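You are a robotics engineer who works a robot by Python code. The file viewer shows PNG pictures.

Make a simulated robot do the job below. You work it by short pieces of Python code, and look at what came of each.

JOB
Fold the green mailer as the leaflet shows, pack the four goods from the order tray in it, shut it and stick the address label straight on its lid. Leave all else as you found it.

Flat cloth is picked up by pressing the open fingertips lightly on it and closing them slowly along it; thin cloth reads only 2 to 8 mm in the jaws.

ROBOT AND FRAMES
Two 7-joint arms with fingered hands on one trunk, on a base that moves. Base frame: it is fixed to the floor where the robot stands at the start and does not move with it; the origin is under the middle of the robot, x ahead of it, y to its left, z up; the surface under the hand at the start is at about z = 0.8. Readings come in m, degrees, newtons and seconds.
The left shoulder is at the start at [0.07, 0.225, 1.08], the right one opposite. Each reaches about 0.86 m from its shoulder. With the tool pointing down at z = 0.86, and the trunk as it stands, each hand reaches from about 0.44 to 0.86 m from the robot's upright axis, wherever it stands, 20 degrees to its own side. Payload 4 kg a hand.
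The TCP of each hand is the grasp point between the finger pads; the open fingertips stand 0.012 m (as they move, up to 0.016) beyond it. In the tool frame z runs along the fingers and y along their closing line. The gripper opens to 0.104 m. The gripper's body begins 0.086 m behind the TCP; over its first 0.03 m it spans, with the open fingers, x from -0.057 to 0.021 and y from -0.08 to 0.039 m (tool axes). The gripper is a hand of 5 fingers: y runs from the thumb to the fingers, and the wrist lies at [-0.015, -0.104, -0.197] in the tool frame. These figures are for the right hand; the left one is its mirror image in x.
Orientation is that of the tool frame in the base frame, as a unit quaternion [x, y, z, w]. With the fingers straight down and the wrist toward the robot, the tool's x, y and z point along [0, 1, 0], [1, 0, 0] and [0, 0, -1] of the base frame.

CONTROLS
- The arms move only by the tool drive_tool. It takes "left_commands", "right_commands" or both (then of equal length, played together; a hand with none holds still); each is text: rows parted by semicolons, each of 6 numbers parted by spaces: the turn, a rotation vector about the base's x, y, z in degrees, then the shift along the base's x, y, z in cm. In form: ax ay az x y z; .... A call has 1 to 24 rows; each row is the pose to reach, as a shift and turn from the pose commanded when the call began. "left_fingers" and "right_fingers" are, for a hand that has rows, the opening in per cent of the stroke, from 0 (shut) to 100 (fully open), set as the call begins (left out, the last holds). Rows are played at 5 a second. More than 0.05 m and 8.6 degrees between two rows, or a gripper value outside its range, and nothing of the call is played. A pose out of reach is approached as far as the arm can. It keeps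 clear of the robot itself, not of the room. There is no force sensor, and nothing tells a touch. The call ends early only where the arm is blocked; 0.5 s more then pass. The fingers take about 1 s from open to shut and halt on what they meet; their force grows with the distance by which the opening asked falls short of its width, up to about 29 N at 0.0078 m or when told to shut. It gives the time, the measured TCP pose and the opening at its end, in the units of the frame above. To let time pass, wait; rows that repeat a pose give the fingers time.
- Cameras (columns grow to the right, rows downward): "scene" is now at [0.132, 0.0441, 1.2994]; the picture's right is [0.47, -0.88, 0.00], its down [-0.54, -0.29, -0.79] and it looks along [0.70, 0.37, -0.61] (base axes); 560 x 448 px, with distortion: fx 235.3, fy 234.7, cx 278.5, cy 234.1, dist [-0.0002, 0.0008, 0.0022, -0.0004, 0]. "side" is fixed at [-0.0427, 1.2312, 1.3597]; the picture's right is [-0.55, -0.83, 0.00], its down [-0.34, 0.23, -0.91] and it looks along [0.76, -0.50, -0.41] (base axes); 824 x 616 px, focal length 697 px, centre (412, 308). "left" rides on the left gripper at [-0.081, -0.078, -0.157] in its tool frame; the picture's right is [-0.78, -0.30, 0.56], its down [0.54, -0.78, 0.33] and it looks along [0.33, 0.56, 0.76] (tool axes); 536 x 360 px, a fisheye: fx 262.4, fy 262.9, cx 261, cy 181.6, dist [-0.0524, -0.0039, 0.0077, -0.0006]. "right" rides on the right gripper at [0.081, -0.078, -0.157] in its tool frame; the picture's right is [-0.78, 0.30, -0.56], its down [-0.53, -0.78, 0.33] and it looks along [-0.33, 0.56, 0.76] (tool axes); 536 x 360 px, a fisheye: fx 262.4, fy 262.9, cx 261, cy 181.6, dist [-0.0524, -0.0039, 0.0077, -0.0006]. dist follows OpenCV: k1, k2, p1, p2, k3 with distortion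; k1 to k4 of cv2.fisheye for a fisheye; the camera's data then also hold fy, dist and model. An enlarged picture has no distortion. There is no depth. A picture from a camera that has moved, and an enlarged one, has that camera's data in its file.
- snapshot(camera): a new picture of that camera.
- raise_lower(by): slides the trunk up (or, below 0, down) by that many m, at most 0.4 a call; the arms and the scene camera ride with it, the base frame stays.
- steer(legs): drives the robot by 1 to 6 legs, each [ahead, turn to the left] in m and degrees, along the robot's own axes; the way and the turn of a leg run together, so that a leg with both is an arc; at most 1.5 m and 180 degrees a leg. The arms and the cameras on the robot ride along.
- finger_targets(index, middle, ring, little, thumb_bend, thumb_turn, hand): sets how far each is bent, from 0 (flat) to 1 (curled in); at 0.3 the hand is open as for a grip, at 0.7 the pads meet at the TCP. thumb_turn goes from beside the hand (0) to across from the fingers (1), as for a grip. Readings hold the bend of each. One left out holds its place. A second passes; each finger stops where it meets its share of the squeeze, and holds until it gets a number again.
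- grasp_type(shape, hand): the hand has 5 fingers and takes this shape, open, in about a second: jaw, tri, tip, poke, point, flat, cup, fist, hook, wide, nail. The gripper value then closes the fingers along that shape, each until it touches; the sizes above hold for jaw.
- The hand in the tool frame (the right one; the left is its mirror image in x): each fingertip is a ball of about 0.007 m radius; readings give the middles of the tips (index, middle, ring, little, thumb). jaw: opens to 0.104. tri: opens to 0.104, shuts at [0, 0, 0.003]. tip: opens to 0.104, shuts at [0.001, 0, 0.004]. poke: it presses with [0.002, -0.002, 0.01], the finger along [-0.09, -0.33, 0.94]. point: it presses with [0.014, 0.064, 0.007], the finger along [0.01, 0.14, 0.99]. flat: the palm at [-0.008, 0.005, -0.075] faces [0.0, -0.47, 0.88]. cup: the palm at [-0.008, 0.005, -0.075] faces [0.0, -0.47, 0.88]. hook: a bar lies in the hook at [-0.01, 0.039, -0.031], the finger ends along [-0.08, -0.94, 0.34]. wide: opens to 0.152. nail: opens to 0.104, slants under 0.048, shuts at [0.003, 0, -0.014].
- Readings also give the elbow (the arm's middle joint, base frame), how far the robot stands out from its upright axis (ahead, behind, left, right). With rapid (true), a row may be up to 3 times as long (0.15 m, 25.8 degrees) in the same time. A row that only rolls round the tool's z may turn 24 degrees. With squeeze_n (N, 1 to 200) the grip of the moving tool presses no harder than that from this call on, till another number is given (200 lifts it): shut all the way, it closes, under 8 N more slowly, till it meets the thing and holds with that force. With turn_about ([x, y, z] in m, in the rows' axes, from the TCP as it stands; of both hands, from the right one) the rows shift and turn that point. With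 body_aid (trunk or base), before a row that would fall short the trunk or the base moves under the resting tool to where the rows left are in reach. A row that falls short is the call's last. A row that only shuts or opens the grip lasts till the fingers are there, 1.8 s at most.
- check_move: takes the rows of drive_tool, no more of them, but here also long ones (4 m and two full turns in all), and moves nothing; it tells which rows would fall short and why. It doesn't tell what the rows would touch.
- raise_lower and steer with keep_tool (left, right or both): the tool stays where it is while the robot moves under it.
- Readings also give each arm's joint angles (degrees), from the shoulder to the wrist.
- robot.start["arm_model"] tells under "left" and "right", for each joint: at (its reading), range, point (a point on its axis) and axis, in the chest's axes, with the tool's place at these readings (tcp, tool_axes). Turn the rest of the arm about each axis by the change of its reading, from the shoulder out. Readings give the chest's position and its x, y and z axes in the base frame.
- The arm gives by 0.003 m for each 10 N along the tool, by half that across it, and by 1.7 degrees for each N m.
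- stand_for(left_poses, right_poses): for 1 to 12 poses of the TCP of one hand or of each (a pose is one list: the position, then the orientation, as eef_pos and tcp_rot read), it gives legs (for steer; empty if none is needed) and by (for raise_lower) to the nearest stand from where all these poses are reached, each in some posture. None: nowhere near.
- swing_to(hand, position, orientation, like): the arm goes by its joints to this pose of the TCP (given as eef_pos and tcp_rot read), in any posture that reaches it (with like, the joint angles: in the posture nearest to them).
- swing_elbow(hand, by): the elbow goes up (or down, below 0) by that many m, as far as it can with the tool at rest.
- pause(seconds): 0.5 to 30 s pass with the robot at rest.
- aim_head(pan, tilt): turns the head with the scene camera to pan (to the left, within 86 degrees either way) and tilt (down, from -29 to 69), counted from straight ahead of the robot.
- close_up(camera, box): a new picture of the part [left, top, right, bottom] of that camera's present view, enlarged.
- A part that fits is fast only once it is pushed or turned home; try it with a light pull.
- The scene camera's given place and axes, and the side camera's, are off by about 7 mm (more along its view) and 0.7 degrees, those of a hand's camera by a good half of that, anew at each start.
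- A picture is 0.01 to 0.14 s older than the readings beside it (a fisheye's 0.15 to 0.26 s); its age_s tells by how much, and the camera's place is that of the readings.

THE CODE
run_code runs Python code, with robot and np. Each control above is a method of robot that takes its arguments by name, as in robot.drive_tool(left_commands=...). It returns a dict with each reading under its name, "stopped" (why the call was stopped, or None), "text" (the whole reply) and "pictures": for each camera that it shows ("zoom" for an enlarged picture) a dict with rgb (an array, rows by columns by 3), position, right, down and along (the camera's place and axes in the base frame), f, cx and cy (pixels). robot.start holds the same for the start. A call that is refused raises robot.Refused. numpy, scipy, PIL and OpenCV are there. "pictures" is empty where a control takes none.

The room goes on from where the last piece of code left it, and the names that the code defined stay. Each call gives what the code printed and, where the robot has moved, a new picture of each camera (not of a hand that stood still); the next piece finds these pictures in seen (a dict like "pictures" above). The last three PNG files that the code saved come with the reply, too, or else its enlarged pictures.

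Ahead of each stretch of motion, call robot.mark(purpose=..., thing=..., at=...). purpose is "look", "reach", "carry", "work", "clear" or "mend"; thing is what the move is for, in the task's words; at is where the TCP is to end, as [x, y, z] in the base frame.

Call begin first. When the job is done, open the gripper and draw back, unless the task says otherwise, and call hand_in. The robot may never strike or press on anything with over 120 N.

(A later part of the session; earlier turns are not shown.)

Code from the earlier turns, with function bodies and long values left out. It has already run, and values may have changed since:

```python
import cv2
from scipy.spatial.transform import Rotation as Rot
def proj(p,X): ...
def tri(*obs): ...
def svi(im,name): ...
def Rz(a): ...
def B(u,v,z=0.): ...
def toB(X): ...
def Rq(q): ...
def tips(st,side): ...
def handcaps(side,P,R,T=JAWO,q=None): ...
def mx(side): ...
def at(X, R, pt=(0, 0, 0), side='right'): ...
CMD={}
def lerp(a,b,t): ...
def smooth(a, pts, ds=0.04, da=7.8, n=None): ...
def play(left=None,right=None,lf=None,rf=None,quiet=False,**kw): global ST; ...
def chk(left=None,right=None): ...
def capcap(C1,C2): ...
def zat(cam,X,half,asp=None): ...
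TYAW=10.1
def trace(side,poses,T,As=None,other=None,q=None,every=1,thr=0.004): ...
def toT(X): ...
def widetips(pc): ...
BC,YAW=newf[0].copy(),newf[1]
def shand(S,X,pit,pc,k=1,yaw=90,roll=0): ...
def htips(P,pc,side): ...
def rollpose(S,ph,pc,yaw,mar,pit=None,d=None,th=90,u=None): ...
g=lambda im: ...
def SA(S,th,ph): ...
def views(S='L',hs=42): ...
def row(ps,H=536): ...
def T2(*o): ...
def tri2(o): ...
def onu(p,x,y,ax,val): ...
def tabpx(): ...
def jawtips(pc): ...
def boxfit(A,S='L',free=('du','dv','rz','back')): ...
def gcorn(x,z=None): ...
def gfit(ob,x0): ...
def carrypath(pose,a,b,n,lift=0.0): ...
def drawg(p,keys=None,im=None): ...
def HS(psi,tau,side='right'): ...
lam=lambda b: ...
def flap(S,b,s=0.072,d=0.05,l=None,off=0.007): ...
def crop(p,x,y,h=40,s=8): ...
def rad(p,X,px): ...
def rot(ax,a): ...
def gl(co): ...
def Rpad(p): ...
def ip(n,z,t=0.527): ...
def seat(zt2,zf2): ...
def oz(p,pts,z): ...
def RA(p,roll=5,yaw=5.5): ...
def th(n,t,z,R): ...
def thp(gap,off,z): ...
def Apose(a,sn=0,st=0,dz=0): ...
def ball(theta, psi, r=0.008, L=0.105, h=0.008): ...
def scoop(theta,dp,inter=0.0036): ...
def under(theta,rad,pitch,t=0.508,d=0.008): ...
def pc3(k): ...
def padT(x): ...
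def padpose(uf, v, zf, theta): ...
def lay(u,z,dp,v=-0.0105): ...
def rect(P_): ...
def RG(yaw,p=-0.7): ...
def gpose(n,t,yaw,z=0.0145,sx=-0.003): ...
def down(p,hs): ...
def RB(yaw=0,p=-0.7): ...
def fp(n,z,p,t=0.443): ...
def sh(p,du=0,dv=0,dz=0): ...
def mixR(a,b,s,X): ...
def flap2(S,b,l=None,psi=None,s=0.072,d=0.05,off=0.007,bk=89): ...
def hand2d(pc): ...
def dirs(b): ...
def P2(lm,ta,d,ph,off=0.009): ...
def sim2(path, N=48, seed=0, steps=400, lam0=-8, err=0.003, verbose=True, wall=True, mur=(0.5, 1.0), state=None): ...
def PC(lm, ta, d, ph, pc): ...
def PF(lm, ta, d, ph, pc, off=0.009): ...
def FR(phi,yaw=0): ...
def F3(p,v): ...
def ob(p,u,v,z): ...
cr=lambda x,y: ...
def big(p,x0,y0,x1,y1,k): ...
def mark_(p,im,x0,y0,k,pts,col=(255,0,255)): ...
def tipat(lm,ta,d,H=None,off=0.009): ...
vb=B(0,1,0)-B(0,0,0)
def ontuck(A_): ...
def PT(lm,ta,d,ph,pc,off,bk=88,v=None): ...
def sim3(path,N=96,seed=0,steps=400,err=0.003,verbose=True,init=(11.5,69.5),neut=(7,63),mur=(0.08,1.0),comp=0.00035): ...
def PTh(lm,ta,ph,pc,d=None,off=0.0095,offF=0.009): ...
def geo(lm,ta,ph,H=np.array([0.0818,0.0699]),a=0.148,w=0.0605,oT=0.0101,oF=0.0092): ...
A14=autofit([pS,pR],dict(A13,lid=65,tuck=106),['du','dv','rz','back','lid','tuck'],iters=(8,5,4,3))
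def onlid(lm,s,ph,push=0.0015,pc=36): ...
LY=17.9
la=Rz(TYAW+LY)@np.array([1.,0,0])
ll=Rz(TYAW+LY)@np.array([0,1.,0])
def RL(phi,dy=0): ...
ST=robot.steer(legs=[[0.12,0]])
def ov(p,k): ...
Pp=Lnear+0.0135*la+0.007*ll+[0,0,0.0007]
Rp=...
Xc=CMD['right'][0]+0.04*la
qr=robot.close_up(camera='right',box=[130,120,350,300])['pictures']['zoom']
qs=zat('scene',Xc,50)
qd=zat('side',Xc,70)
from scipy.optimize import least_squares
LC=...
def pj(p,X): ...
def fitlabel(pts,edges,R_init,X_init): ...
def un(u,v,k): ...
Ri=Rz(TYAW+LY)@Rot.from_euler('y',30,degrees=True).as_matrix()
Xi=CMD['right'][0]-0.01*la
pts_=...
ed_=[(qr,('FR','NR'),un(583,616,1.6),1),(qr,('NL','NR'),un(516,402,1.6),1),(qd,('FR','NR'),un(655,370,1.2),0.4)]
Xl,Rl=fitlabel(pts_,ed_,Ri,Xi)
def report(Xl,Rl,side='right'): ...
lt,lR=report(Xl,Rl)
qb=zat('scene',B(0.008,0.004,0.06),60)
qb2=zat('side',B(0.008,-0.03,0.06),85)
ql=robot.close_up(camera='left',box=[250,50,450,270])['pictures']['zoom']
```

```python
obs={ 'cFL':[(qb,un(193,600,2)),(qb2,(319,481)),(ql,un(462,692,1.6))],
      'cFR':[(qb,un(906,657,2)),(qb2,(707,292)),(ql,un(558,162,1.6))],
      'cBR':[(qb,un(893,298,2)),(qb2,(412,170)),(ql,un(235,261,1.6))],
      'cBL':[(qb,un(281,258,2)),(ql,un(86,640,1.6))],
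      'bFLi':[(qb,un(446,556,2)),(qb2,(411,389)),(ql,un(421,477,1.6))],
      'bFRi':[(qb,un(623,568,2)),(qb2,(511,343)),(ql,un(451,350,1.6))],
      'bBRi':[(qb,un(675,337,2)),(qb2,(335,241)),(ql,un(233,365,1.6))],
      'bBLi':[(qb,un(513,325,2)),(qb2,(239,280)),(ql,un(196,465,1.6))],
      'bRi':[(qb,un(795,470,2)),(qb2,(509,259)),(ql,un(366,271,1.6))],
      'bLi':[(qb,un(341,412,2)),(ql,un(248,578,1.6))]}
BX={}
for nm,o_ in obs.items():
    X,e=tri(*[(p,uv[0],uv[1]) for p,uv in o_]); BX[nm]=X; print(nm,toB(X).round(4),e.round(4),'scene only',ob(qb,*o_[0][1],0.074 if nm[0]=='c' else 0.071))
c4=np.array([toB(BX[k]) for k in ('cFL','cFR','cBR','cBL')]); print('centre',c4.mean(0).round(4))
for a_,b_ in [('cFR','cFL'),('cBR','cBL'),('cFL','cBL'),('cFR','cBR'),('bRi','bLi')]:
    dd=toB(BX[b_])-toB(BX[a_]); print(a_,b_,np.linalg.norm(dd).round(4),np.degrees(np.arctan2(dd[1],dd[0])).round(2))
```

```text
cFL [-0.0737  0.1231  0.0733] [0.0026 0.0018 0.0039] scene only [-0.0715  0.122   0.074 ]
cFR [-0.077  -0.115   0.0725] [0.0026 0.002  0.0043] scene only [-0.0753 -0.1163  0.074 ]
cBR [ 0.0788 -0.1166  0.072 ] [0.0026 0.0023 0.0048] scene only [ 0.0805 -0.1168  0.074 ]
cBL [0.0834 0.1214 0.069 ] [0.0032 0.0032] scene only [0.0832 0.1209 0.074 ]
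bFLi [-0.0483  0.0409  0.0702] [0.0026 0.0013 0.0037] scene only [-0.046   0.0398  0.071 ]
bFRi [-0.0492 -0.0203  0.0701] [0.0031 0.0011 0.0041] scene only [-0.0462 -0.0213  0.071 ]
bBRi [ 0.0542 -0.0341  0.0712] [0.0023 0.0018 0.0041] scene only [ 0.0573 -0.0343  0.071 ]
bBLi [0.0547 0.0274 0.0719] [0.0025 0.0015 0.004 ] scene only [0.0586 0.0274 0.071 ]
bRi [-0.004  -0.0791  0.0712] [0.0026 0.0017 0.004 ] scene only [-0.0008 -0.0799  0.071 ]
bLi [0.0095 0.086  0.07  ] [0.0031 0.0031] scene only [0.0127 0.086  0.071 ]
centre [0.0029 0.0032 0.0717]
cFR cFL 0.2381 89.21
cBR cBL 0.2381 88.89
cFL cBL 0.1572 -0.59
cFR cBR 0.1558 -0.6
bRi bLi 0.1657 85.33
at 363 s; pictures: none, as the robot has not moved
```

```python
BYAW=-0.8; LCEN=np.array([0.004,-0.0166]); ZL=0.0715
def labelpose(alpha,hover,du=0,dv=0,dy=0):
    Rr=Rz(YAW+BYAW+dy)@Rot.from_euler('y',alpha,degrees=True).as_matrix()
    far=B(LCEN[0]+0.0575*np.cos(np.radians(BYAW))+du,LCEN[1]+0.0575*np.sin(np.radians(BYAW))+dv,ZL+hover)
    X=far-Rr@np.array([0.115,0,0]); Rt=Rr@lR.T
    return (X-Rt@lt,Rt)
hv=labelpose(25,0.025); print(toB(hv[0]),(Rz(-YAW)@hv[1]).round(2))
R2=CMD['right']
Rp=smooth(R2,[mixR(R2,hv,0.1,R2[0]-0.035*la+[0,0,0.022]),mixR(R2,hv,0.5,B(0.07,-0.215,0.175)),mixR(R2,hv,0.88,B(-0.03,-0.07,0.165)),hv],ds=0.036)
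Lpre=(B(0.045,0.085,0.135),FR(84,-72))
Lp=smooth(CMD['left'],[Lpre],n=len(Rp))
Ac=dict(A14,lid=88.5,tuck=90,du=4,dv=3,rz=-0.8)
print(len(Rp)); trace('right',Rp,widetips(0),Ac,thr=0.03); trace('left',Lp,widetips(5),Ac,thr=0.02,every=4)
for r_ in Rp: print(toB(r_[0]).round(3),'lowest label z %.3f'%min(toB(r_[0]+r_[1]@(lt+lR@c))[2] for c in LC.values()))
chk(Lp,Rp)
```

```text
[-0.0304 -0.009   0.1403] [[-0.05  0.25  0.97]
 [ 0.98  0.19 -0.  ]
 [-0.18  0.95 -0.26]]
14
0 [  23   22    8   70  128  -33 -106]   {}
1 [  16   22    7   81  127  -27 -104]   {}
2 [  10   21    6   91  125  -21 -102]   {}
3 [   5   20    5   99  124  -16 -102]   {}
4 [   0   19    3  106  122  -10 -103]   {}
5 [  -4   17    1  112  119   -6 -105]   {}
6 [  -8   14   -2  117  117   -3 -107]   {}
7 [ -11    9   -4  121  113   -1 -111]   {}
8 [ -15    1   -6  124  109   -3 -116]   {}
9 [ -20  -10   -7  125  108   -9 -126]   {}
10 [ -25  -20   -9  125  113  -15 -141]   {}
11 [ -28  -20  -15  123  136  -13 -169]   {}
12 [ -29  -20  -18  122  133  -13 -169] E0.7  {}
13 [ -28  -20  -21  119  131  -12 -169] E1.2  {}
0 [ 39  56 -35 116  82 -60 -15]   {}
4 [ 44  50 -39 111  83 -65 -20]   {}
8 [ 48  43 -42 104  83 -69 -25]   {}
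12 [ 52  37 -46  97  84 -73 -31]   {}
13 [ 53  36 -46  95  84 -74 -32]   {}
[ 0.245 -0.349  0.151] lowest label z 0.092
[ 0.215 -0.332  0.158] lowest label z 0.100
[ 0.187 -0.311  0.162] lowest label z 0.106
[ 0.159 -0.289  0.166] lowest label z 0.110
[ 0.132 -0.266  0.168] lowest label z 0.113
[ 0.107 -0.243  0.17 ] lowest label z 0.116
[ 0.082 -0.218  0.171] lowest label z 0.119
[ 0.058 -0.191  0.172] lowest label z 0.120
[ 0.036 -0.164  0.171] lowest label z 0.121
[ 0.015 -0.135  0.169] lowest label z 0.120
[-0.004 -0.106  0.167] lowest label z 0.119
[-0.02  -0.074  0.162] lowest label z 0.115
[-0.03  -0.042  0.153] lowest label z 0.108
[-0.03  -0.009  0.14 ] lowest label z 0.097
right hand would fall short: row 10, 11, 12, 13, 14 (row 10: the arm would meet the robot's body; short by 0.003 m and 0.0 degrees; another posture of the arm reaches the last pose; with body_aid the robot looks for a place from which the rows are in reach)
left fingertips at the last pose, as now bent (base frame): [[0.634, 0.578, 0.937], [0.65, 0.584, 0.937], [0.666, 0.591, 0.941], [0.679, 0.595, 0.953], [0.613, 0.644, 0.931]]
right fingertips at the last pose, as now bent (base frame): [[0.565, 0.519, 0.946], [0.566, 0.504, 0.947], [0.563, 0.487, 0.948], [0.555, 0.472, 0.956], [0.561, 0.513, 0.939]]
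at 363 s; pictures: scene, side
```

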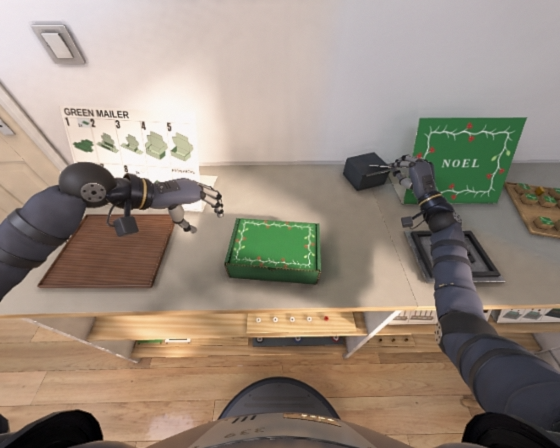

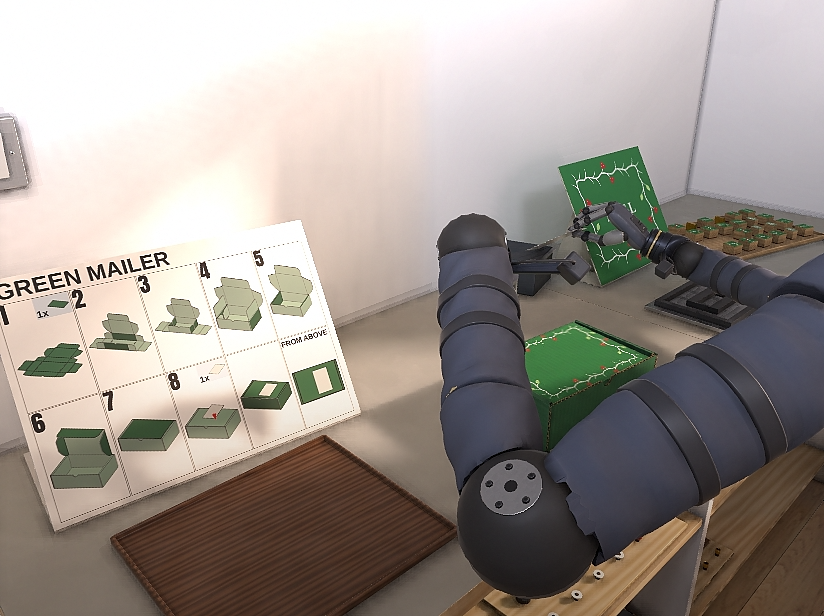

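```python
def chk2(left=None,right=None):
    import io,contextlib
    b=io.StringIO()
    with contextlib.redirect_stdout(b): chk(left,right)
    return b.getvalue().split('\n')[0][:170]
var={}
for nm,(ph,yw,zz) in {'a':(25,-5,0.18),'b':(32,-15,0.19),'c':(38,-5,0.20),'d':(22,-22,0.18)}.items():
    Rp=smooth(R2,[(R2[0]-0.025*la+0.02*ll+[0,0,0.025],FR(22,18)),(B(0.17,-0.24,zz),FR((ph+22)/2,(yw+18)/2)),(B(0.09,-0.11,zz),FR(ph,yw)),(B(0.0,-0.03,zz-0.015),lerp((hv[0],FR(ph,yw)),hv,0.65)[1]),hv],ds=0.036)
    var[nm]=Rp; print(nm,len(Rp)); trace('right',Rp,widetips(0),Ac,every=2); print(chk2(None,Rp))
```

```text
a 14
0 [  22   22    5   74  127  -25 -103]   {}
2 [ 13  26  -7  95 126   0 -98]   {}
4 [  10   25  -16  107  128   20 -106]   {}
6 [   7   16  -22  114  122   33 -113]   {}
8 [   4    7  -30  116  109   39 -115]   {}
10 [  -1    4  -38  116   95   43 -111]   {}
12 [  -4    6  -48  115   81   46 -104]   {}
13 [ -4   9 -52 112  74  49 -99]   {}
every row is in reach
b 14
0 [  22   22    4   74  127  -25 -102]   {}
2 [  14   31  -13   97  131   10 -100]   {}
4 [  13   28  -22  111  136   34 -112]   {}
6 [  13   16  -29  116  127   50 -120]   {}
8 [  11    6  -37  116  114   59 -122]   {}
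10 [   7    5  -46  117  102   60 -118]   {}
12 [   4   10  -56  115   89   58 -109]   {}
13 [   4   14  -61  112   82   58 -102]   {}
every row is in reach
c 14
0 [  22   23    4   75  127  -24 -102]   {}
2 [ 16  37 -17  98 135  11 -97]   {}
4 [  19   38  -28  112  146   36 -109]   {}
6 [  20   29  -35  120  145   55 -119]   {}
8 [  19   19  -43  123  134   66 -124]   {}
10 [  15   15  -52  123  118   67 -121]   {}
12 [  12   16  -64  117   97   66 -110]   {}
13 [  12   17  -69  112   88   67 -102]   {}
every row is in reach
d 14
0 [  22   22    5   74  127  -25 -103]   {}
2 [  12   22   -5   96  125    4 -102]   {}
4 [   8   12  -11  107  118   22 -111]   {}
6 [   5    0  -18  109  100   34 -111]   {}
8 [   2   -7  -28  108   85   45 -108]   {}
10 [  -3   -6  -37  109   77   48 -105]   {}
12 [  -7    1  -45  112   73   46 -101]   {}
13 [ -7   6 -49 112  70  44 -97]   {}
every row is in reach
at 363 s; pictures: scene, side
```

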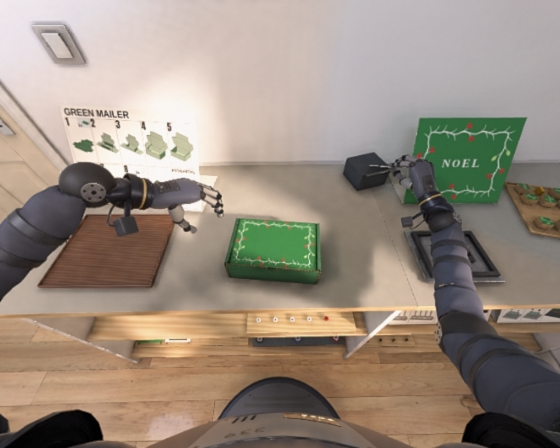

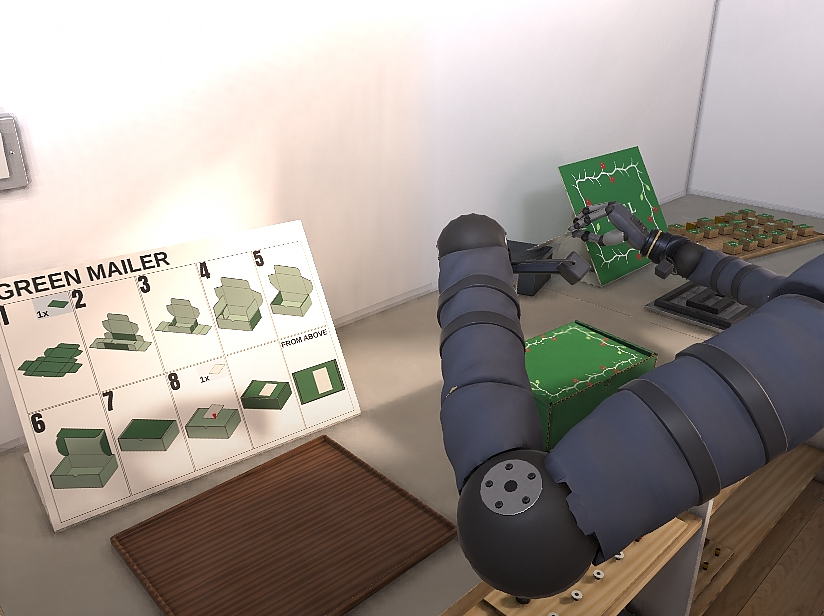

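```python
ph,yw,zz=31,-11,0.19
Rp=smooth(R2,[(R2[0]-0.022*la+0.018*ll+[0,0,0.028],FR(22,18)),(B(0.17,-0.24,zz),FR((ph+22)/2,(yw+18)/2)),(B(0.09,-0.11,zz),FR(ph,yw)),(B(0.0,-0.03,zz-0.015),lerp((hv[0],FR(ph,yw)),hv,0.65)[1]),hv],ds=0.034)
dn=labelpose(23,0.0); ext=[dn,sh(dn,-0.03,0,0.005),sh(dn,-0.06,-0.02,0.02)]
print(len(Rp),chk2(None,Rp+ext)); print([round(min(toB(r_[0]+r_[1]@(lt+lR@c))[2] for c in LC.values()),3) for r_ in Rp])
Lp=smooth(CMD['left'],[Lpre],n=len(Rp))
robot.mark(purpose='carry',thing='address label',at=[float(x) for x in hv[0]])
play(Lp,Rp,lf=4)
Xc=B(0.01,-0.017,0.10)
qr=robot.close_up(camera='right',box=[130,120,350,300])['pictures']['zoom']
qs=zat('scene',Xc,60); ql=robot.close_up(camera='left',box=[230,40,470,280])['pictures']['zoom']
Pt=np.array(ST['right_eef_pos']); Rt=Rq(ST['right_tcp_rot']); pts=[Pt+Rt@(lt+lR@c) for c in LC.values()]; tp=list(tips(ST,'right'))
svi(ov(qr,1.6),'a.png'); svi(ov(qs,2),'b.png'); svi(ov(ql,1.6),'c.png'); print(ST['right_fingertips'])
```

```text
15 every row is in reach
[np.float64(0.094), np.float64(0.104), np.float64(0.11), np.float64(0.115), np.float64(0.117), np.float64(0.119), np.float64(0.118), np.float64(0.117), np.float64(0.117), np.float64(0.116), np.float64(0.117), np.float64(0.117), np.float64(0.116), np.float64(0.11), np.float64(0.097)]
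left B [0.0446 0.0838 0.134 ] err mm [-0.4 -1.2 -1. ] ang 0.4 w 0.0057 q [ 53  35 -46  95  84 -74 -32] bend [0.68, 0.68, 0.67, 0.67, 0.67, 1.0]
right B [-0.0291 -0.0085  0.1406] err mm [1.4 0.5 0.3] ang 0.2 w 0.0 q [   9   16  -65  111   86   63 -102] bend [0.7, 0.72, 0.72, 0.72, 0.69, 1.0]
[[0.0058, 0.0047, 0.0036], [-0.0102, 0.0023, 0.003], [-0.0276, -0.0001, 0.0002], [-0.0416, 0.0015, -0.0119], [0.0006, -0.0047, 0.0012]]
at 366 s; pictures: scene, right, left, side, a.png, b.png, c.png
```

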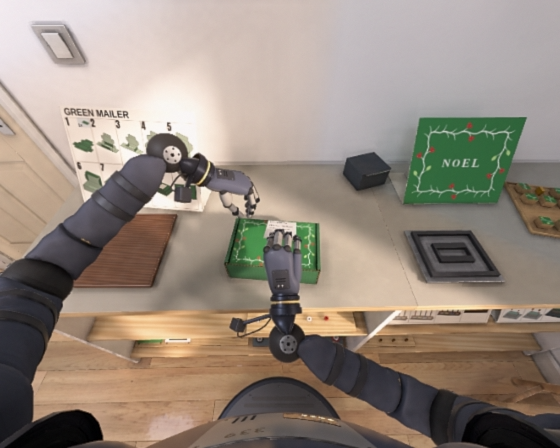

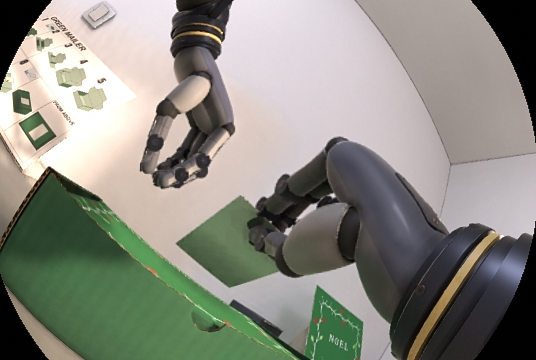

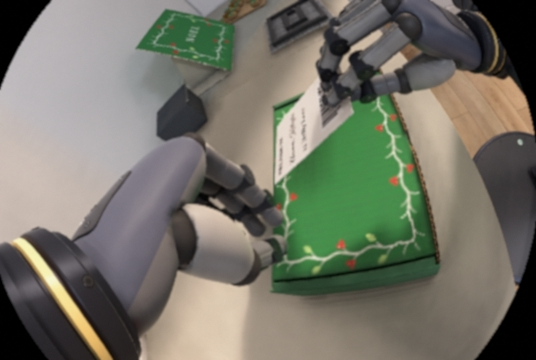

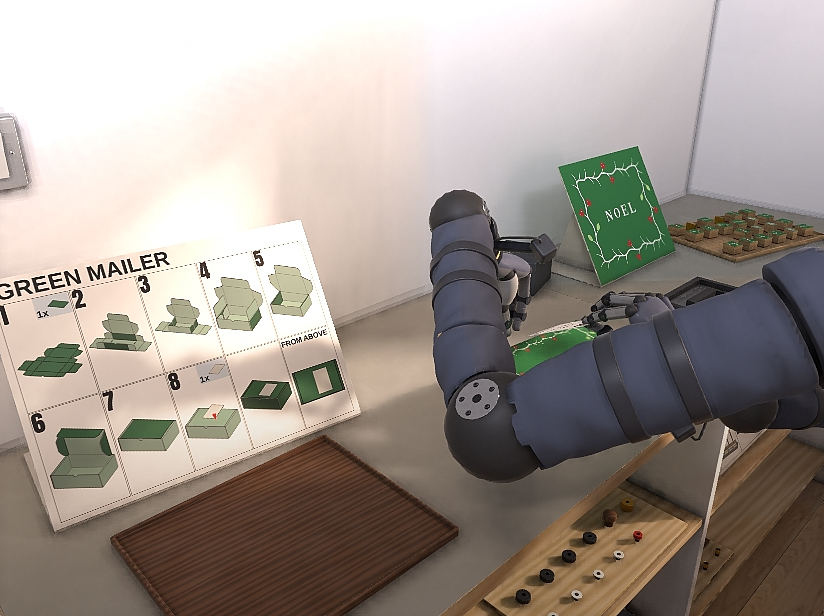

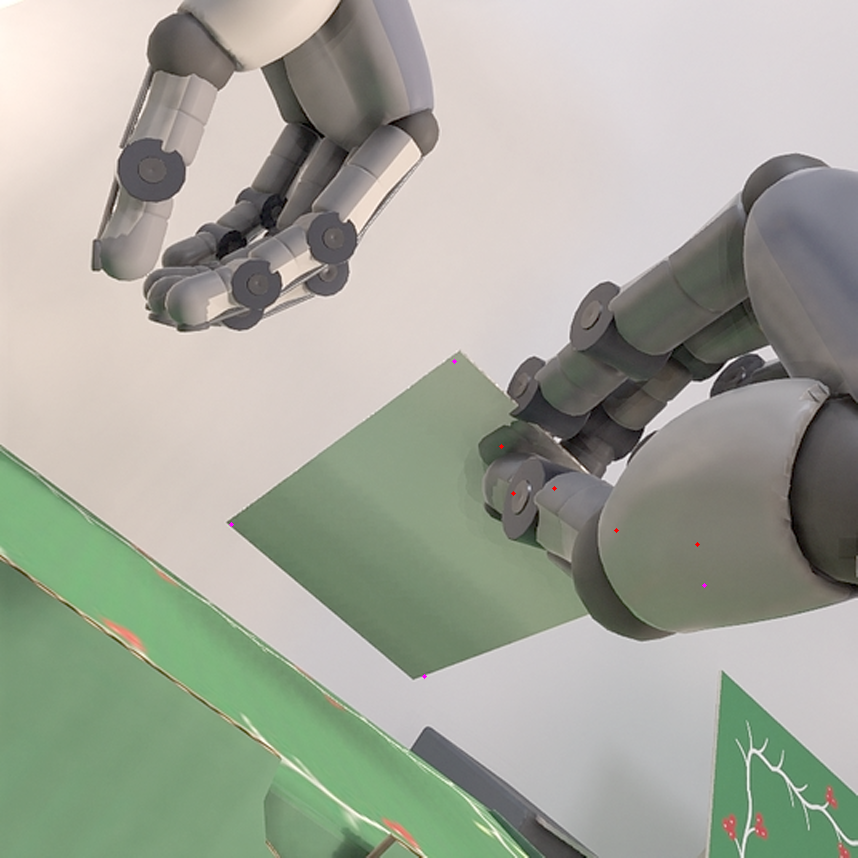

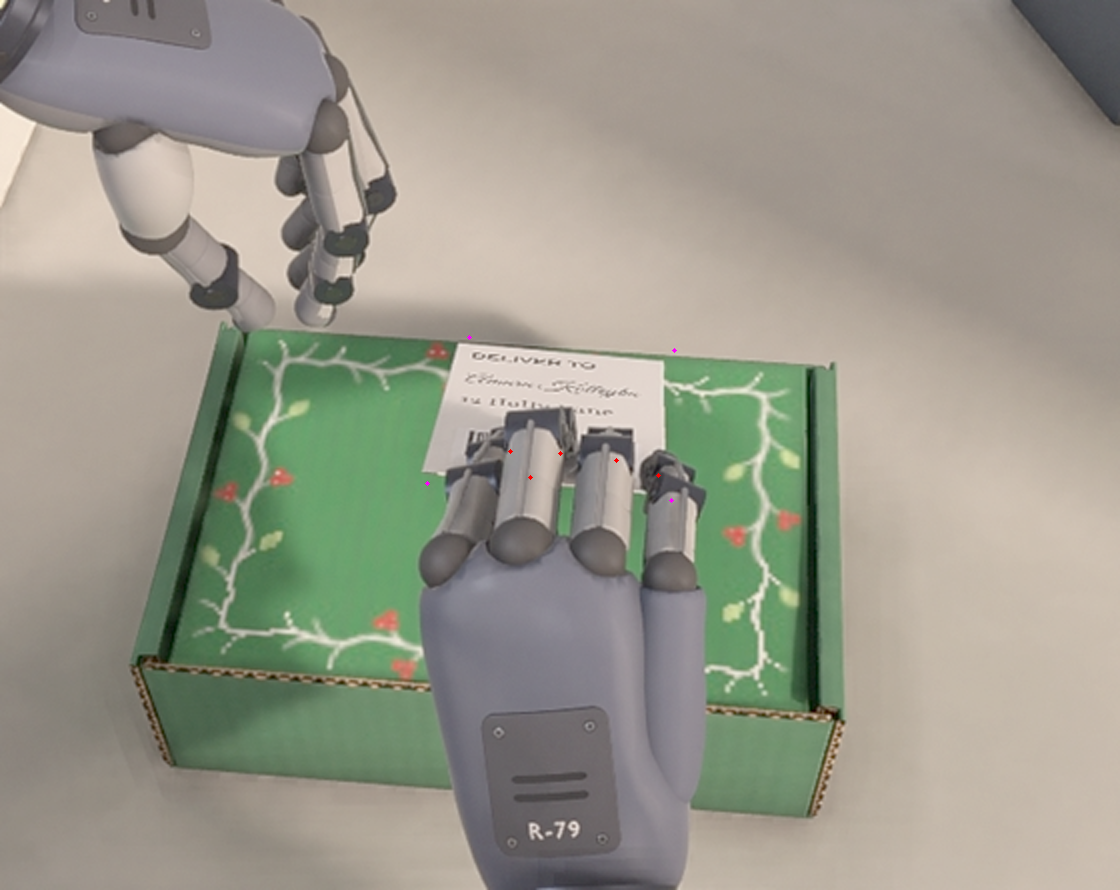

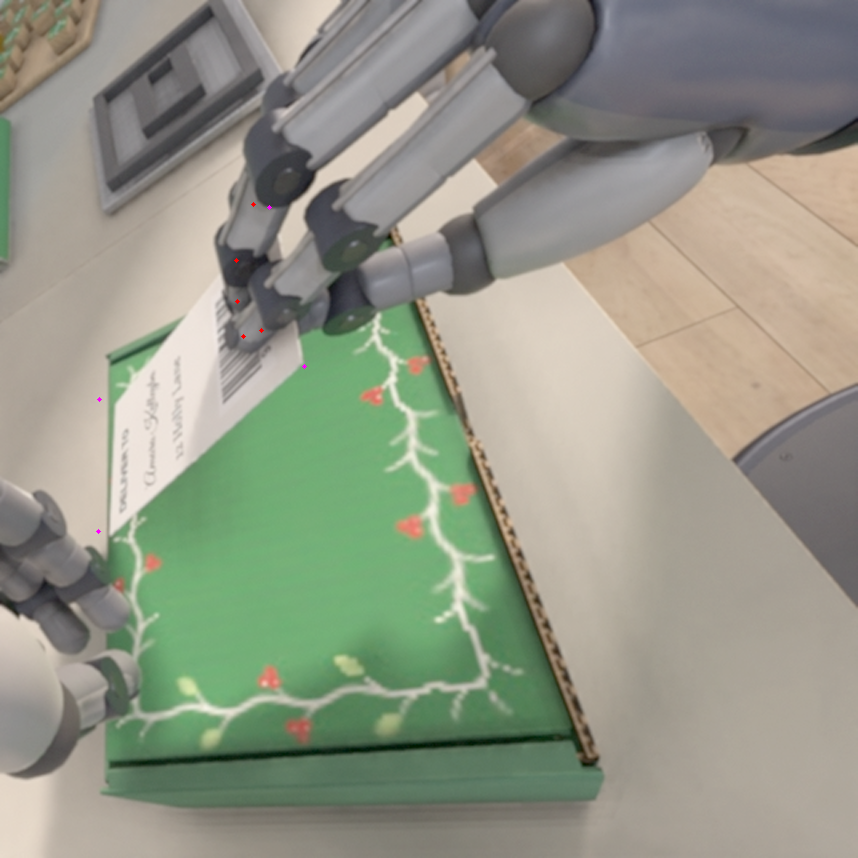

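```python
def recal(p,obs_):
    def mk(x):
        q=dict(p); Rr=Rot.from_rotvec(x[3:]).as_matrix()
        q['position']=np.array(p['position'])+x[:3]
        for k_ in ('right','down','along'): q[k_]=Rr@np.array(p[k_])
        return q
    def res(x):
        q=mk(x); out=[]
        for nm,uv in obs_.items(): out+=list((pj(q,BX[nm])-uv)*np.linalg.norm(BX[nm]-p['position'])/p['f']*1000)
        return np.r_[np.array(out)/0.7,x[:3]/0.005,np.degrees(x[3:])/0.6]
    s=least_squares(res,np.zeros(6),x_scale=[.005]*3+[.01]*3); print('recal',(s.x[:3]*1e3).round(1),np.degrees(s.x[3:]).round(2),'rms',np.sqrt(np.mean((s.fun[:-6]*0.7)**2)).round(2))
    return mk(s.x)
qs2=recal(qs,{k_:un(*v,2) for k_,v in {'cBL':(222,324),'cBR':(834,363),'cFL':(132,667),'cFR':(846,721),'bFLi':(385,621),'bRi':(735,536),'bLi':(280,478)}.items()})
ql2=recal(ql,{k_:un(*v,1.6) for k_,v in {'cBL':(103,793),'cFL':(603,770),'cBR':(108,355),'bFLi':(411,526),'bFRi':(372,396),'bBLi':(152,563),'bLi':(269,678)}.items()})
pts_=[(qs2,'FL',un(458,343,2),1),(qs2,'FR',un(664,361,2),1),(qs2,'NL',un(423,470,2),1),(ql2,'FL',un(110,536,1.6),1),(ql2,'FR',un(115,404,1.6),1),(ql2,'NL',un(303,365,1.6),1),(qr,'NL',un(460,351,1.6),0.25),(qr,'FL',un(227,522,1.6),0.25),(qr,'FR',un(414,679,1.6),0.25)]
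ed_=[(qs2,('FR','NR'),un(665,450,2),1),(qs2,('NL','NR'),un(640,489,2),1),(ql2,('FR','NR'),un(215,285,1.6),1),(qr,('FR','NR'),un(585,617,1.6),0.25)]
Xl,Rl=fitlabel(pts_,ed_,Rt@lR,Pt+Rt@lt)
lt2,lR2=report(Xl,Rl)
print('far centre',toB(Xl+Rl@[0.115,0,0]).round(4),'want',LCEN[0]+0.0575,LCEN[1]-0.0008)
```

```text
recal [ 0.5  2.9 -1.1] [-0.14  0.21 -0.17] rms 0.29
recal [ 1.7 -1.4  0.8] [-0.07 -0.32  0.21] rms 0.45
res mm [ 1.4 -2.   1.1 -1.4 -0.4 -1.5  1.3  1.1  1.4  1.1  2.4 -0.1 -0.  -0.9 -0.5 -0.  -0.1  0.4  0.7  0.7 -0.3  0.1]
yaw,pitch,roll (B) [-0.5 28.6  2. ]
NL T [0.1087 0.0274 0.1504] B [-0.0405  0.025   0.1504]
NR T [ 0.0997 -0.048   0.148 ] B [-0.0425 -0.0509  0.148 ]
FL T [0.2092 0.0171 0.0954] B [0.0605 0.0241 0.0954]
FR T [ 0.2002 -0.0583  0.0931] B [ 0.0585 -0.0518  0.0931]
tips in label frame [[0.0176, 0.0112, 0.0022], [0.017, -0.0049, 0.0034], [0.0142, -0.0224, 0.0044], [0.0015, -0.0359, 0.0062], [0.0173, 0.004, -0.0061]]
far centre [ 0.0595 -0.0139  0.0942] want 0.0615 -0.0174
at 366 s; pictures: none, as the robot has not moved
```

```python
for nm,(a_,b_) in {'FL':((458,343),(110,536)),'FR':((664,361),(115,404)),'NL':((423,470),(303,365))}.items():
    X,e=tri((qs2,*un(*a_,2)),(ql2,*un(*b_,1.6))); print(nm,toB(X).round(4),e.round(4))
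lt,lR=lt2,lR2
# rows are relative to the commanded pose: keep the present offset between commanded and measured pose out of it
off=CMD['right'][0]-np.array(ST['right_eef_pos']); print(off)
dn=labelpose(25,-0.0005); dn=(dn[0]+0.5*off,dn[1]); print(toB(dn[0]))
Rp=[lerp(CMD['right'],dn,0.45),lerp(CMD['right'],dn,0.82),dn,dn,dn,dn]
W4=widetips(4); RLh=FR(85,-75); mid=(W4[0]+W4[4])/2
hold=at(B(0.0535,-0.0165,0.0815),RLh,mid,'left')
print(np.array([toB(hold[0]+hold[1]@(mx('left')*t)) for t in W4]).round(4))
Lp=smooth(CMD['left'],[(hold[0]+[0,0,0.045]+0.03*vb,RLh),(hold[0]+[0,0,0.018],RLh)],n=4)+[(hold[0]+[0,0,0.006],RLh),hold]
print(capcap(handcaps('left',*hold,W4),handcaps('right',*dn,widetips(8))))
trace('right',[dn,sh(dn,-0.02,0,0.002),sh(dn,-0.045,0,0.004)],widetips(8),Ac,thr=0.02)
print(chk2(Lp,Rp))
```

```text
FL [0.0586 0.0248 0.0973] [0.0019 0.0019]
FR [ 0.0573 -0.051   0.0946] [0.0016 0.0016]
NL [-0.0395  0.0241  0.1489] [0.0015 0.0015]
[-0.0013 -0.0006 -0.0003]
[-0.0305 -0.0119  0.1115]
[[ 0.0533 -0.0275  0.0819]
 [ 0.0698 -0.0231  0.0819]
 [ 0.0854 -0.0195  0.0859]
 [ 0.1001 -0.0163  0.0984]
 [ 0.0537 -0.0055  0.0811]]
(np.float64(0.051), 'tha', 'f0b')
0 [  9  18 -68 105  79  66 -95]   {'front': ('thb', 9.1), 'lid': ('thb', 9.5), 'tuck': ('thb', 10.7)}
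1 [  7  18 -69 107  78  67 -96]   {'front': ('thb', 14.3), 'lid': ('thb', 14.7), 'tuck': ('thb', 15.9)}
2 [  5  19 -71 110  76  68 -98]   {}
every row is in reach
at 366 s; pictures: scene, side
```

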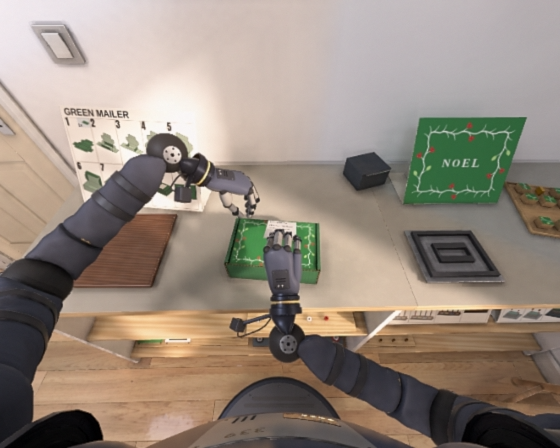

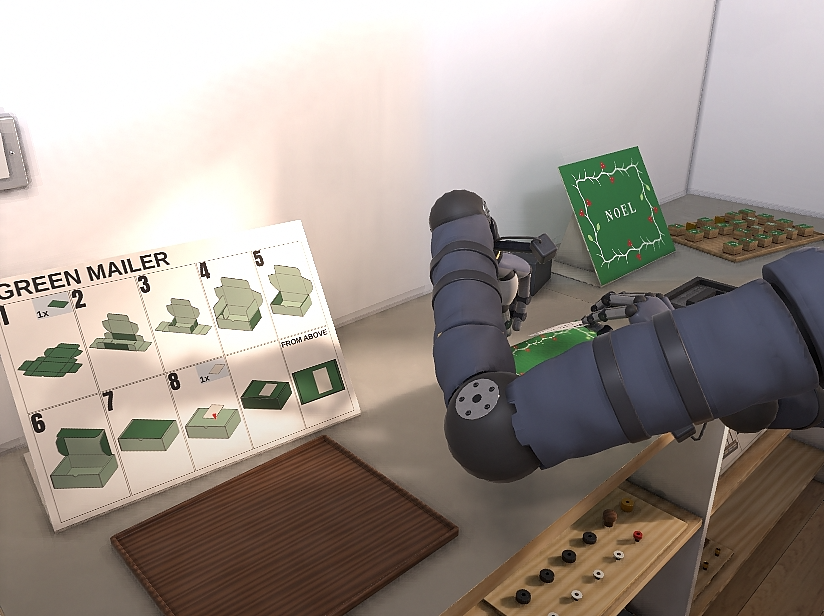

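```python
Lp=smooth(CMD['left'],[(hold[0]+[0,0,0.045]+0.03*vb,RLh),(hold[0]+[0,0,0.012],RLh)],n=5)
Rp=[lerp(CMD['right'],dn,s) for s in (0.3,0.6,0.82,0.94,1.0)]
robot.mark(purpose='carry',thing='address label',at=[float(x) for x in dn[0]])
play(Lp,Rp)
def views():
    global qr,qs,ql,pts,tp
    qr=robot.close_up(camera='right',box=[110,110,350,320])['pictures']['zoom']
    qs=zat('scene',B(0.004,0.003,0.075),56); ql=robot.close_up(camera='left',box=[220,70,480,330])['pictures']['zoom']
    pts=[B(LCEN[0]+a*0.0575+b*0.038*0.014,LCEN[1]+b*0.038-a*0.0008,0.0712) for a in (1,-1) for b in (1,-1)]; tp=list(tips(ST,'left'))
    svi(ov(qr,1.6),'a.png'); svi(ov(qs,2),'b.png'); svi(ov(ql,1.6),'c.png')
views()
```

```text
left B [ 0.0567 -0.0158  0.0957] err mm [ 0.3  0.1 -1.4] ang 0.2 w 0.0057 q [ 55  22 -53  87  75 -70 -30] bend [0.68, 0.68, 0.67, 0.67, 0.67, 1.0]
right B [-0.0272 -0.0118  0.1119] err mm [3.3 0.1 0.4] ang 0.2 w 0.0 q [  9  18 -67 105  79  65 -95] bend [0.7, 0.72, 0.72, 0.72, 0.69, 1.0]
at 368 s; pictures: scene, right, left, side, a.png, b.png, c.png
```

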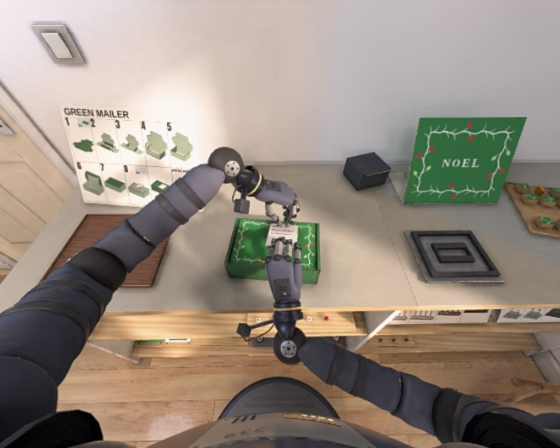

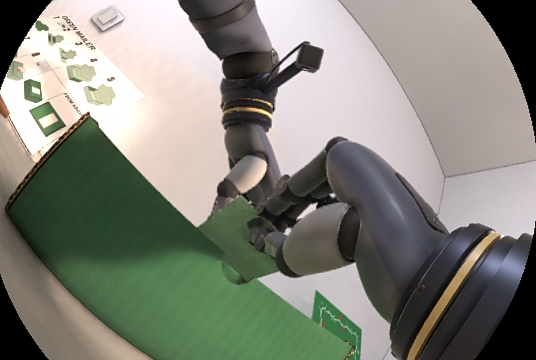

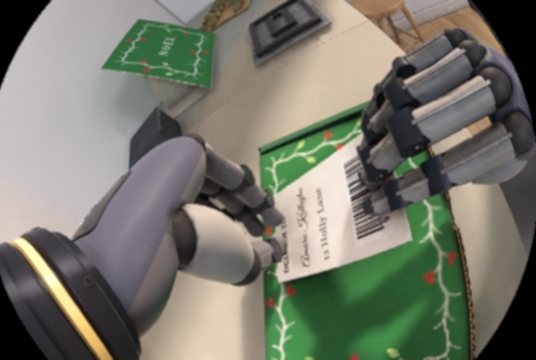

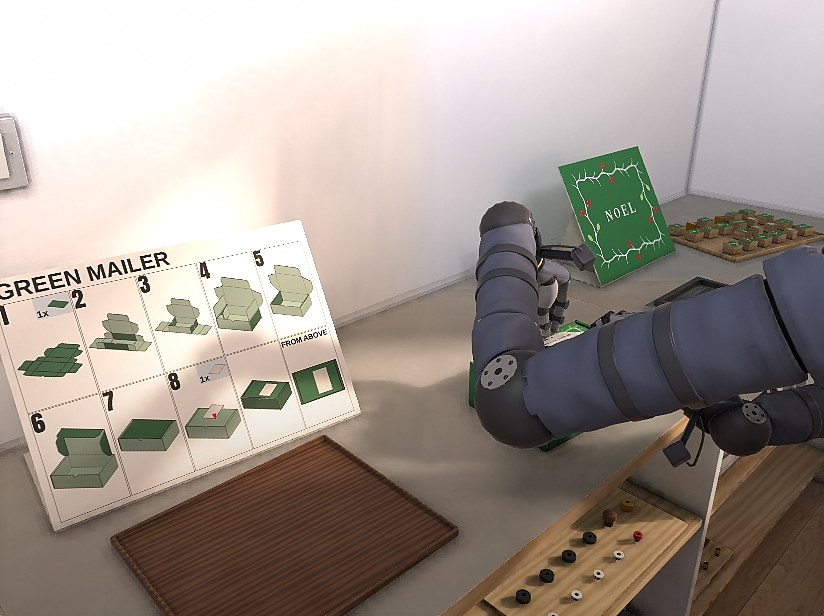

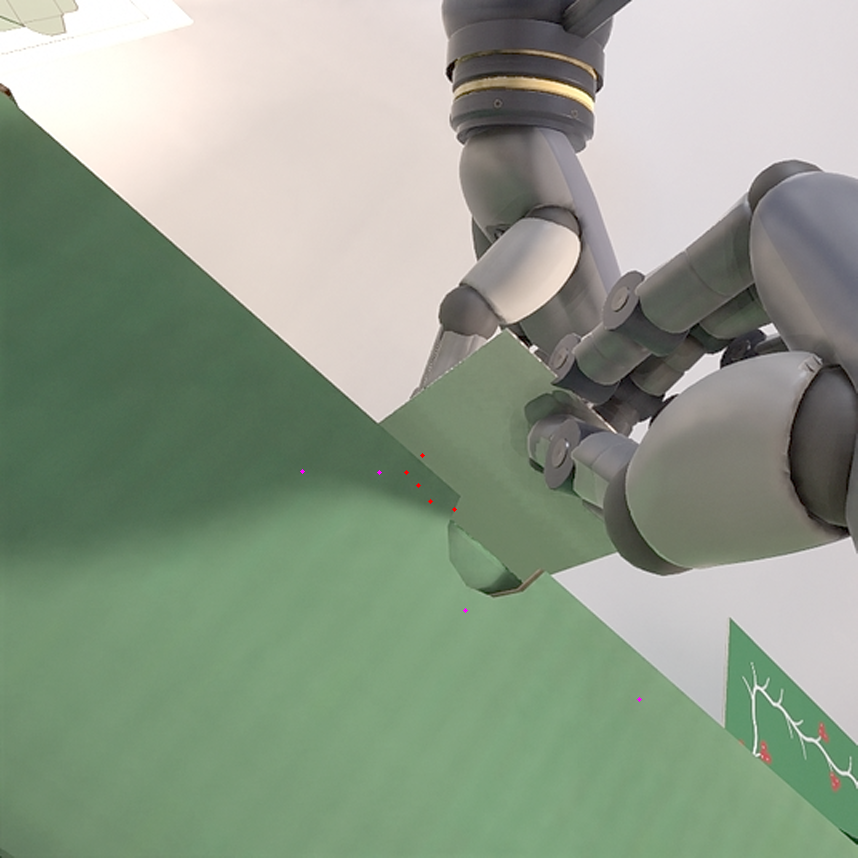

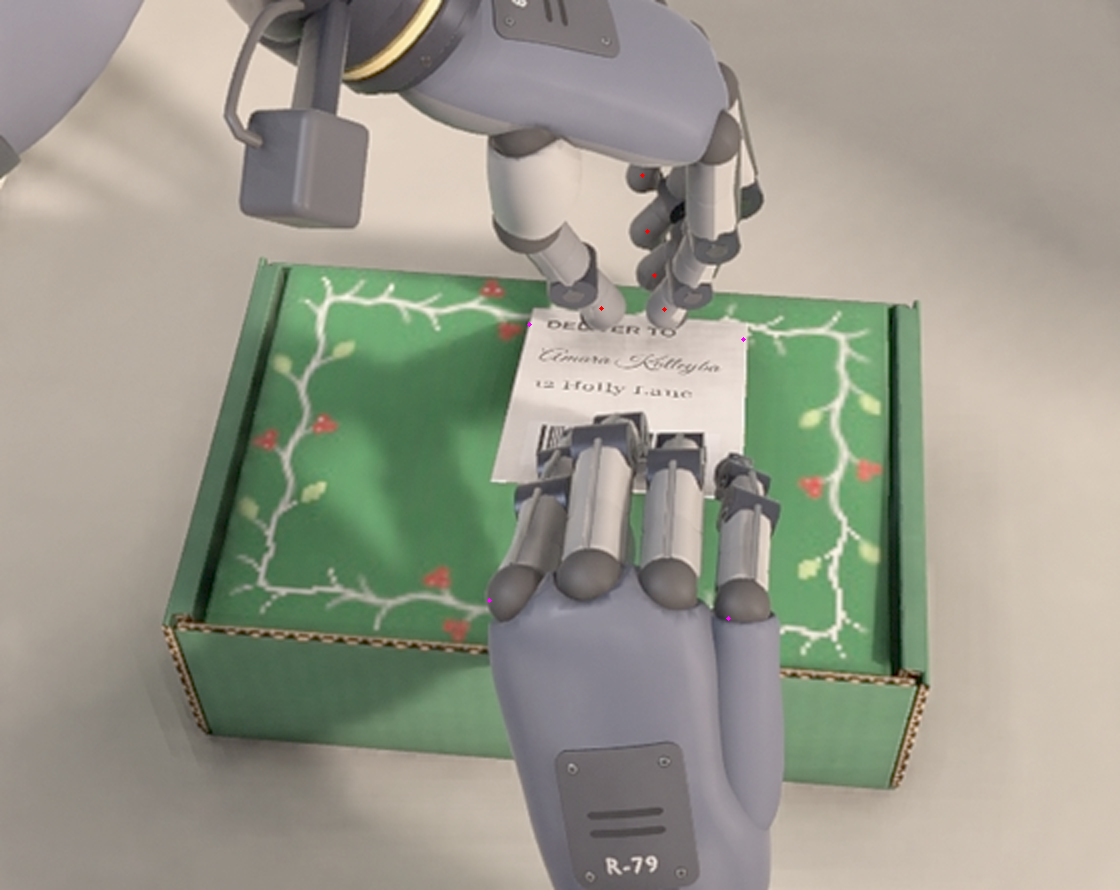

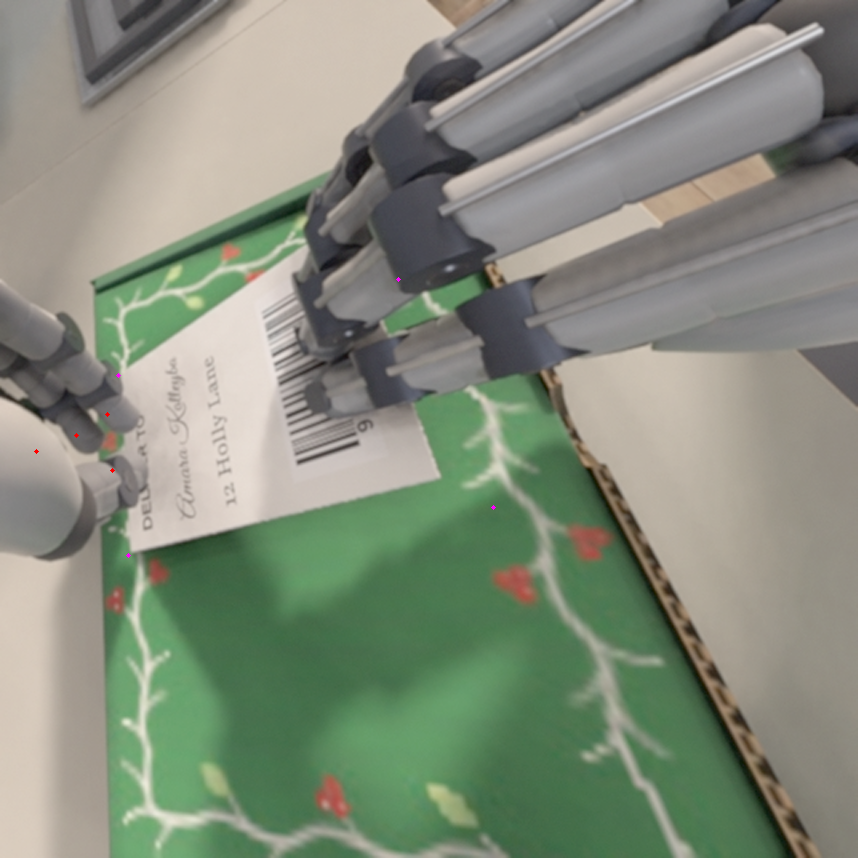

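```python
qs2=recal(qs,{k_:un(*v,2) for k_,v in {'cBL':(262,258),'cBR':(917,301),'cFL':(165,626),'cFR':(929,686),'bFLi':(436,578),'bRi':(812,486),'bLi':(325,424),'bBLi':(509,331)}.items()})
ql2=recal(ql,{k_:un(*v,1.6) for k_,v in {'cBR':(93,283),'bFLi':(515,583),'bBLi':(157,571),'bLi':(332,797),'bRi':(254,277)}.items()})
for nm,(a_,b_) in {'FL':((534,309),(131,551)),'NL':((492,481),(441,478))}.items():
    X,e=tri((qs2,*un(*a_,2)),(ql2,*un(*b_,1.6))); print(nm,toB(X).round(4),e.round(4))
for z in (0.0715,0.0745): print(z,ob(qs2,*un(534,309,2),z),ob(qs2,*un(747,323,2),z),ob(ql2,*un(131,551,1.6),z))
print(np.array([toB(x) for x in tips(ST,'left')]).round(4))
```

```text
recal [0.7 2.9 0.1] [-0.2   0.29 -0.1 ] rms 0.26
recal [1.  1.7 1.5] [-0.42 -0.66  0.14] rms 0.58
FL [0.0643 0.0196 0.0728] [0.0002 0.0002]
NL [-0.0417  0.0221  0.1166] [0.0006 0.0006]
0.0715 [0.0652 0.0198 0.0715] [ 0.0644 -0.056   0.0715] [0.0654 0.0192 0.0715]
0.0745 [0.0626 0.0195 0.0745] [ 0.0619 -0.0559  0.0745] [0.0635 0.0198 0.0745]
[[ 0.0536 -0.0272  0.0933]
 [ 0.0696 -0.0229  0.0924]
 [ 0.0867 -0.0196  0.0966]
 [ 0.1016 -0.0167  0.1091]
 [ 0.0539 -0.0056  0.0918]]
at 368 s; pictures: none, as the robot has not moved
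```

```python
d2_=sh(CMD['right'],-0.0025,0.0005,-0.001)
robot.mark(purpose='work',thing='address label',at=[float(x) for x in hold[0]])
play([(hold[0]+[0,0,0.007],RLh),(hold[0]+[0,0,0.002],RLh),hold],[d2_]*3)
Rp=[sh(d2_,0,0,0.001),sh(d2_,0,0,0.002),sh(d2_,-0.012,0,0.003),sh(d2_,-0.03,0,0.004),sh(d2_,-0.052,0,0.007),sh(d2_,-0.068,-0.012,0.02)]
Lp=[sh(hold,0,0,dz) for dz in (0,-0.0005,-0.001,-0.0015,-0.0035,-0.0042)]
print(chk2(Lp,Rp))
robot.mark(purpose='clear',thing='address label',at=[float(x) for x in Rp[-1][0]])
play(Lp,Rp,rf=9)
views()
```

```text
left B [ 0.0567 -0.016   0.09  ] err mm [ 0.3 -0.1  4.9] ang 0.3 w 0.0065 q [ 54  21 -54  86  75 -69 -31] bend [0.68, 0.68, 0.67, 0.67, 0.67, 1.0]
right B [-0.0302 -0.0111  0.1106] err mm [2.8 0.3 0.1] ang 0.2 w 0.0 q [  9  18 -67 105  78  65 -94] bend [0.7, 0.71, 0.72, 0.72, 0.69, 1.0]
every row is in reach
left B [ 0.0553 -0.0159  0.0858] err mm [-1.1 -0.   4.9] ang 0.3 w 0.0043 q [ 54  21 -54  86  75 -69 -31] bend [0.68, 0.68, 0.67, 0.67, 0.69, 1.0]
right B [-0.1006 -0.0229  0.1298] err mm [ 0.4  0.5 -0.7] ang 0.2 w 0.0121 q [   2   21  -71  115   74   68 -100] bend [0.64, 0.65, 0.65, 0.65, 0.65, 1.0]
at 371 s; pictures: scene, right, left, side, a.png, b.png, c.png
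```

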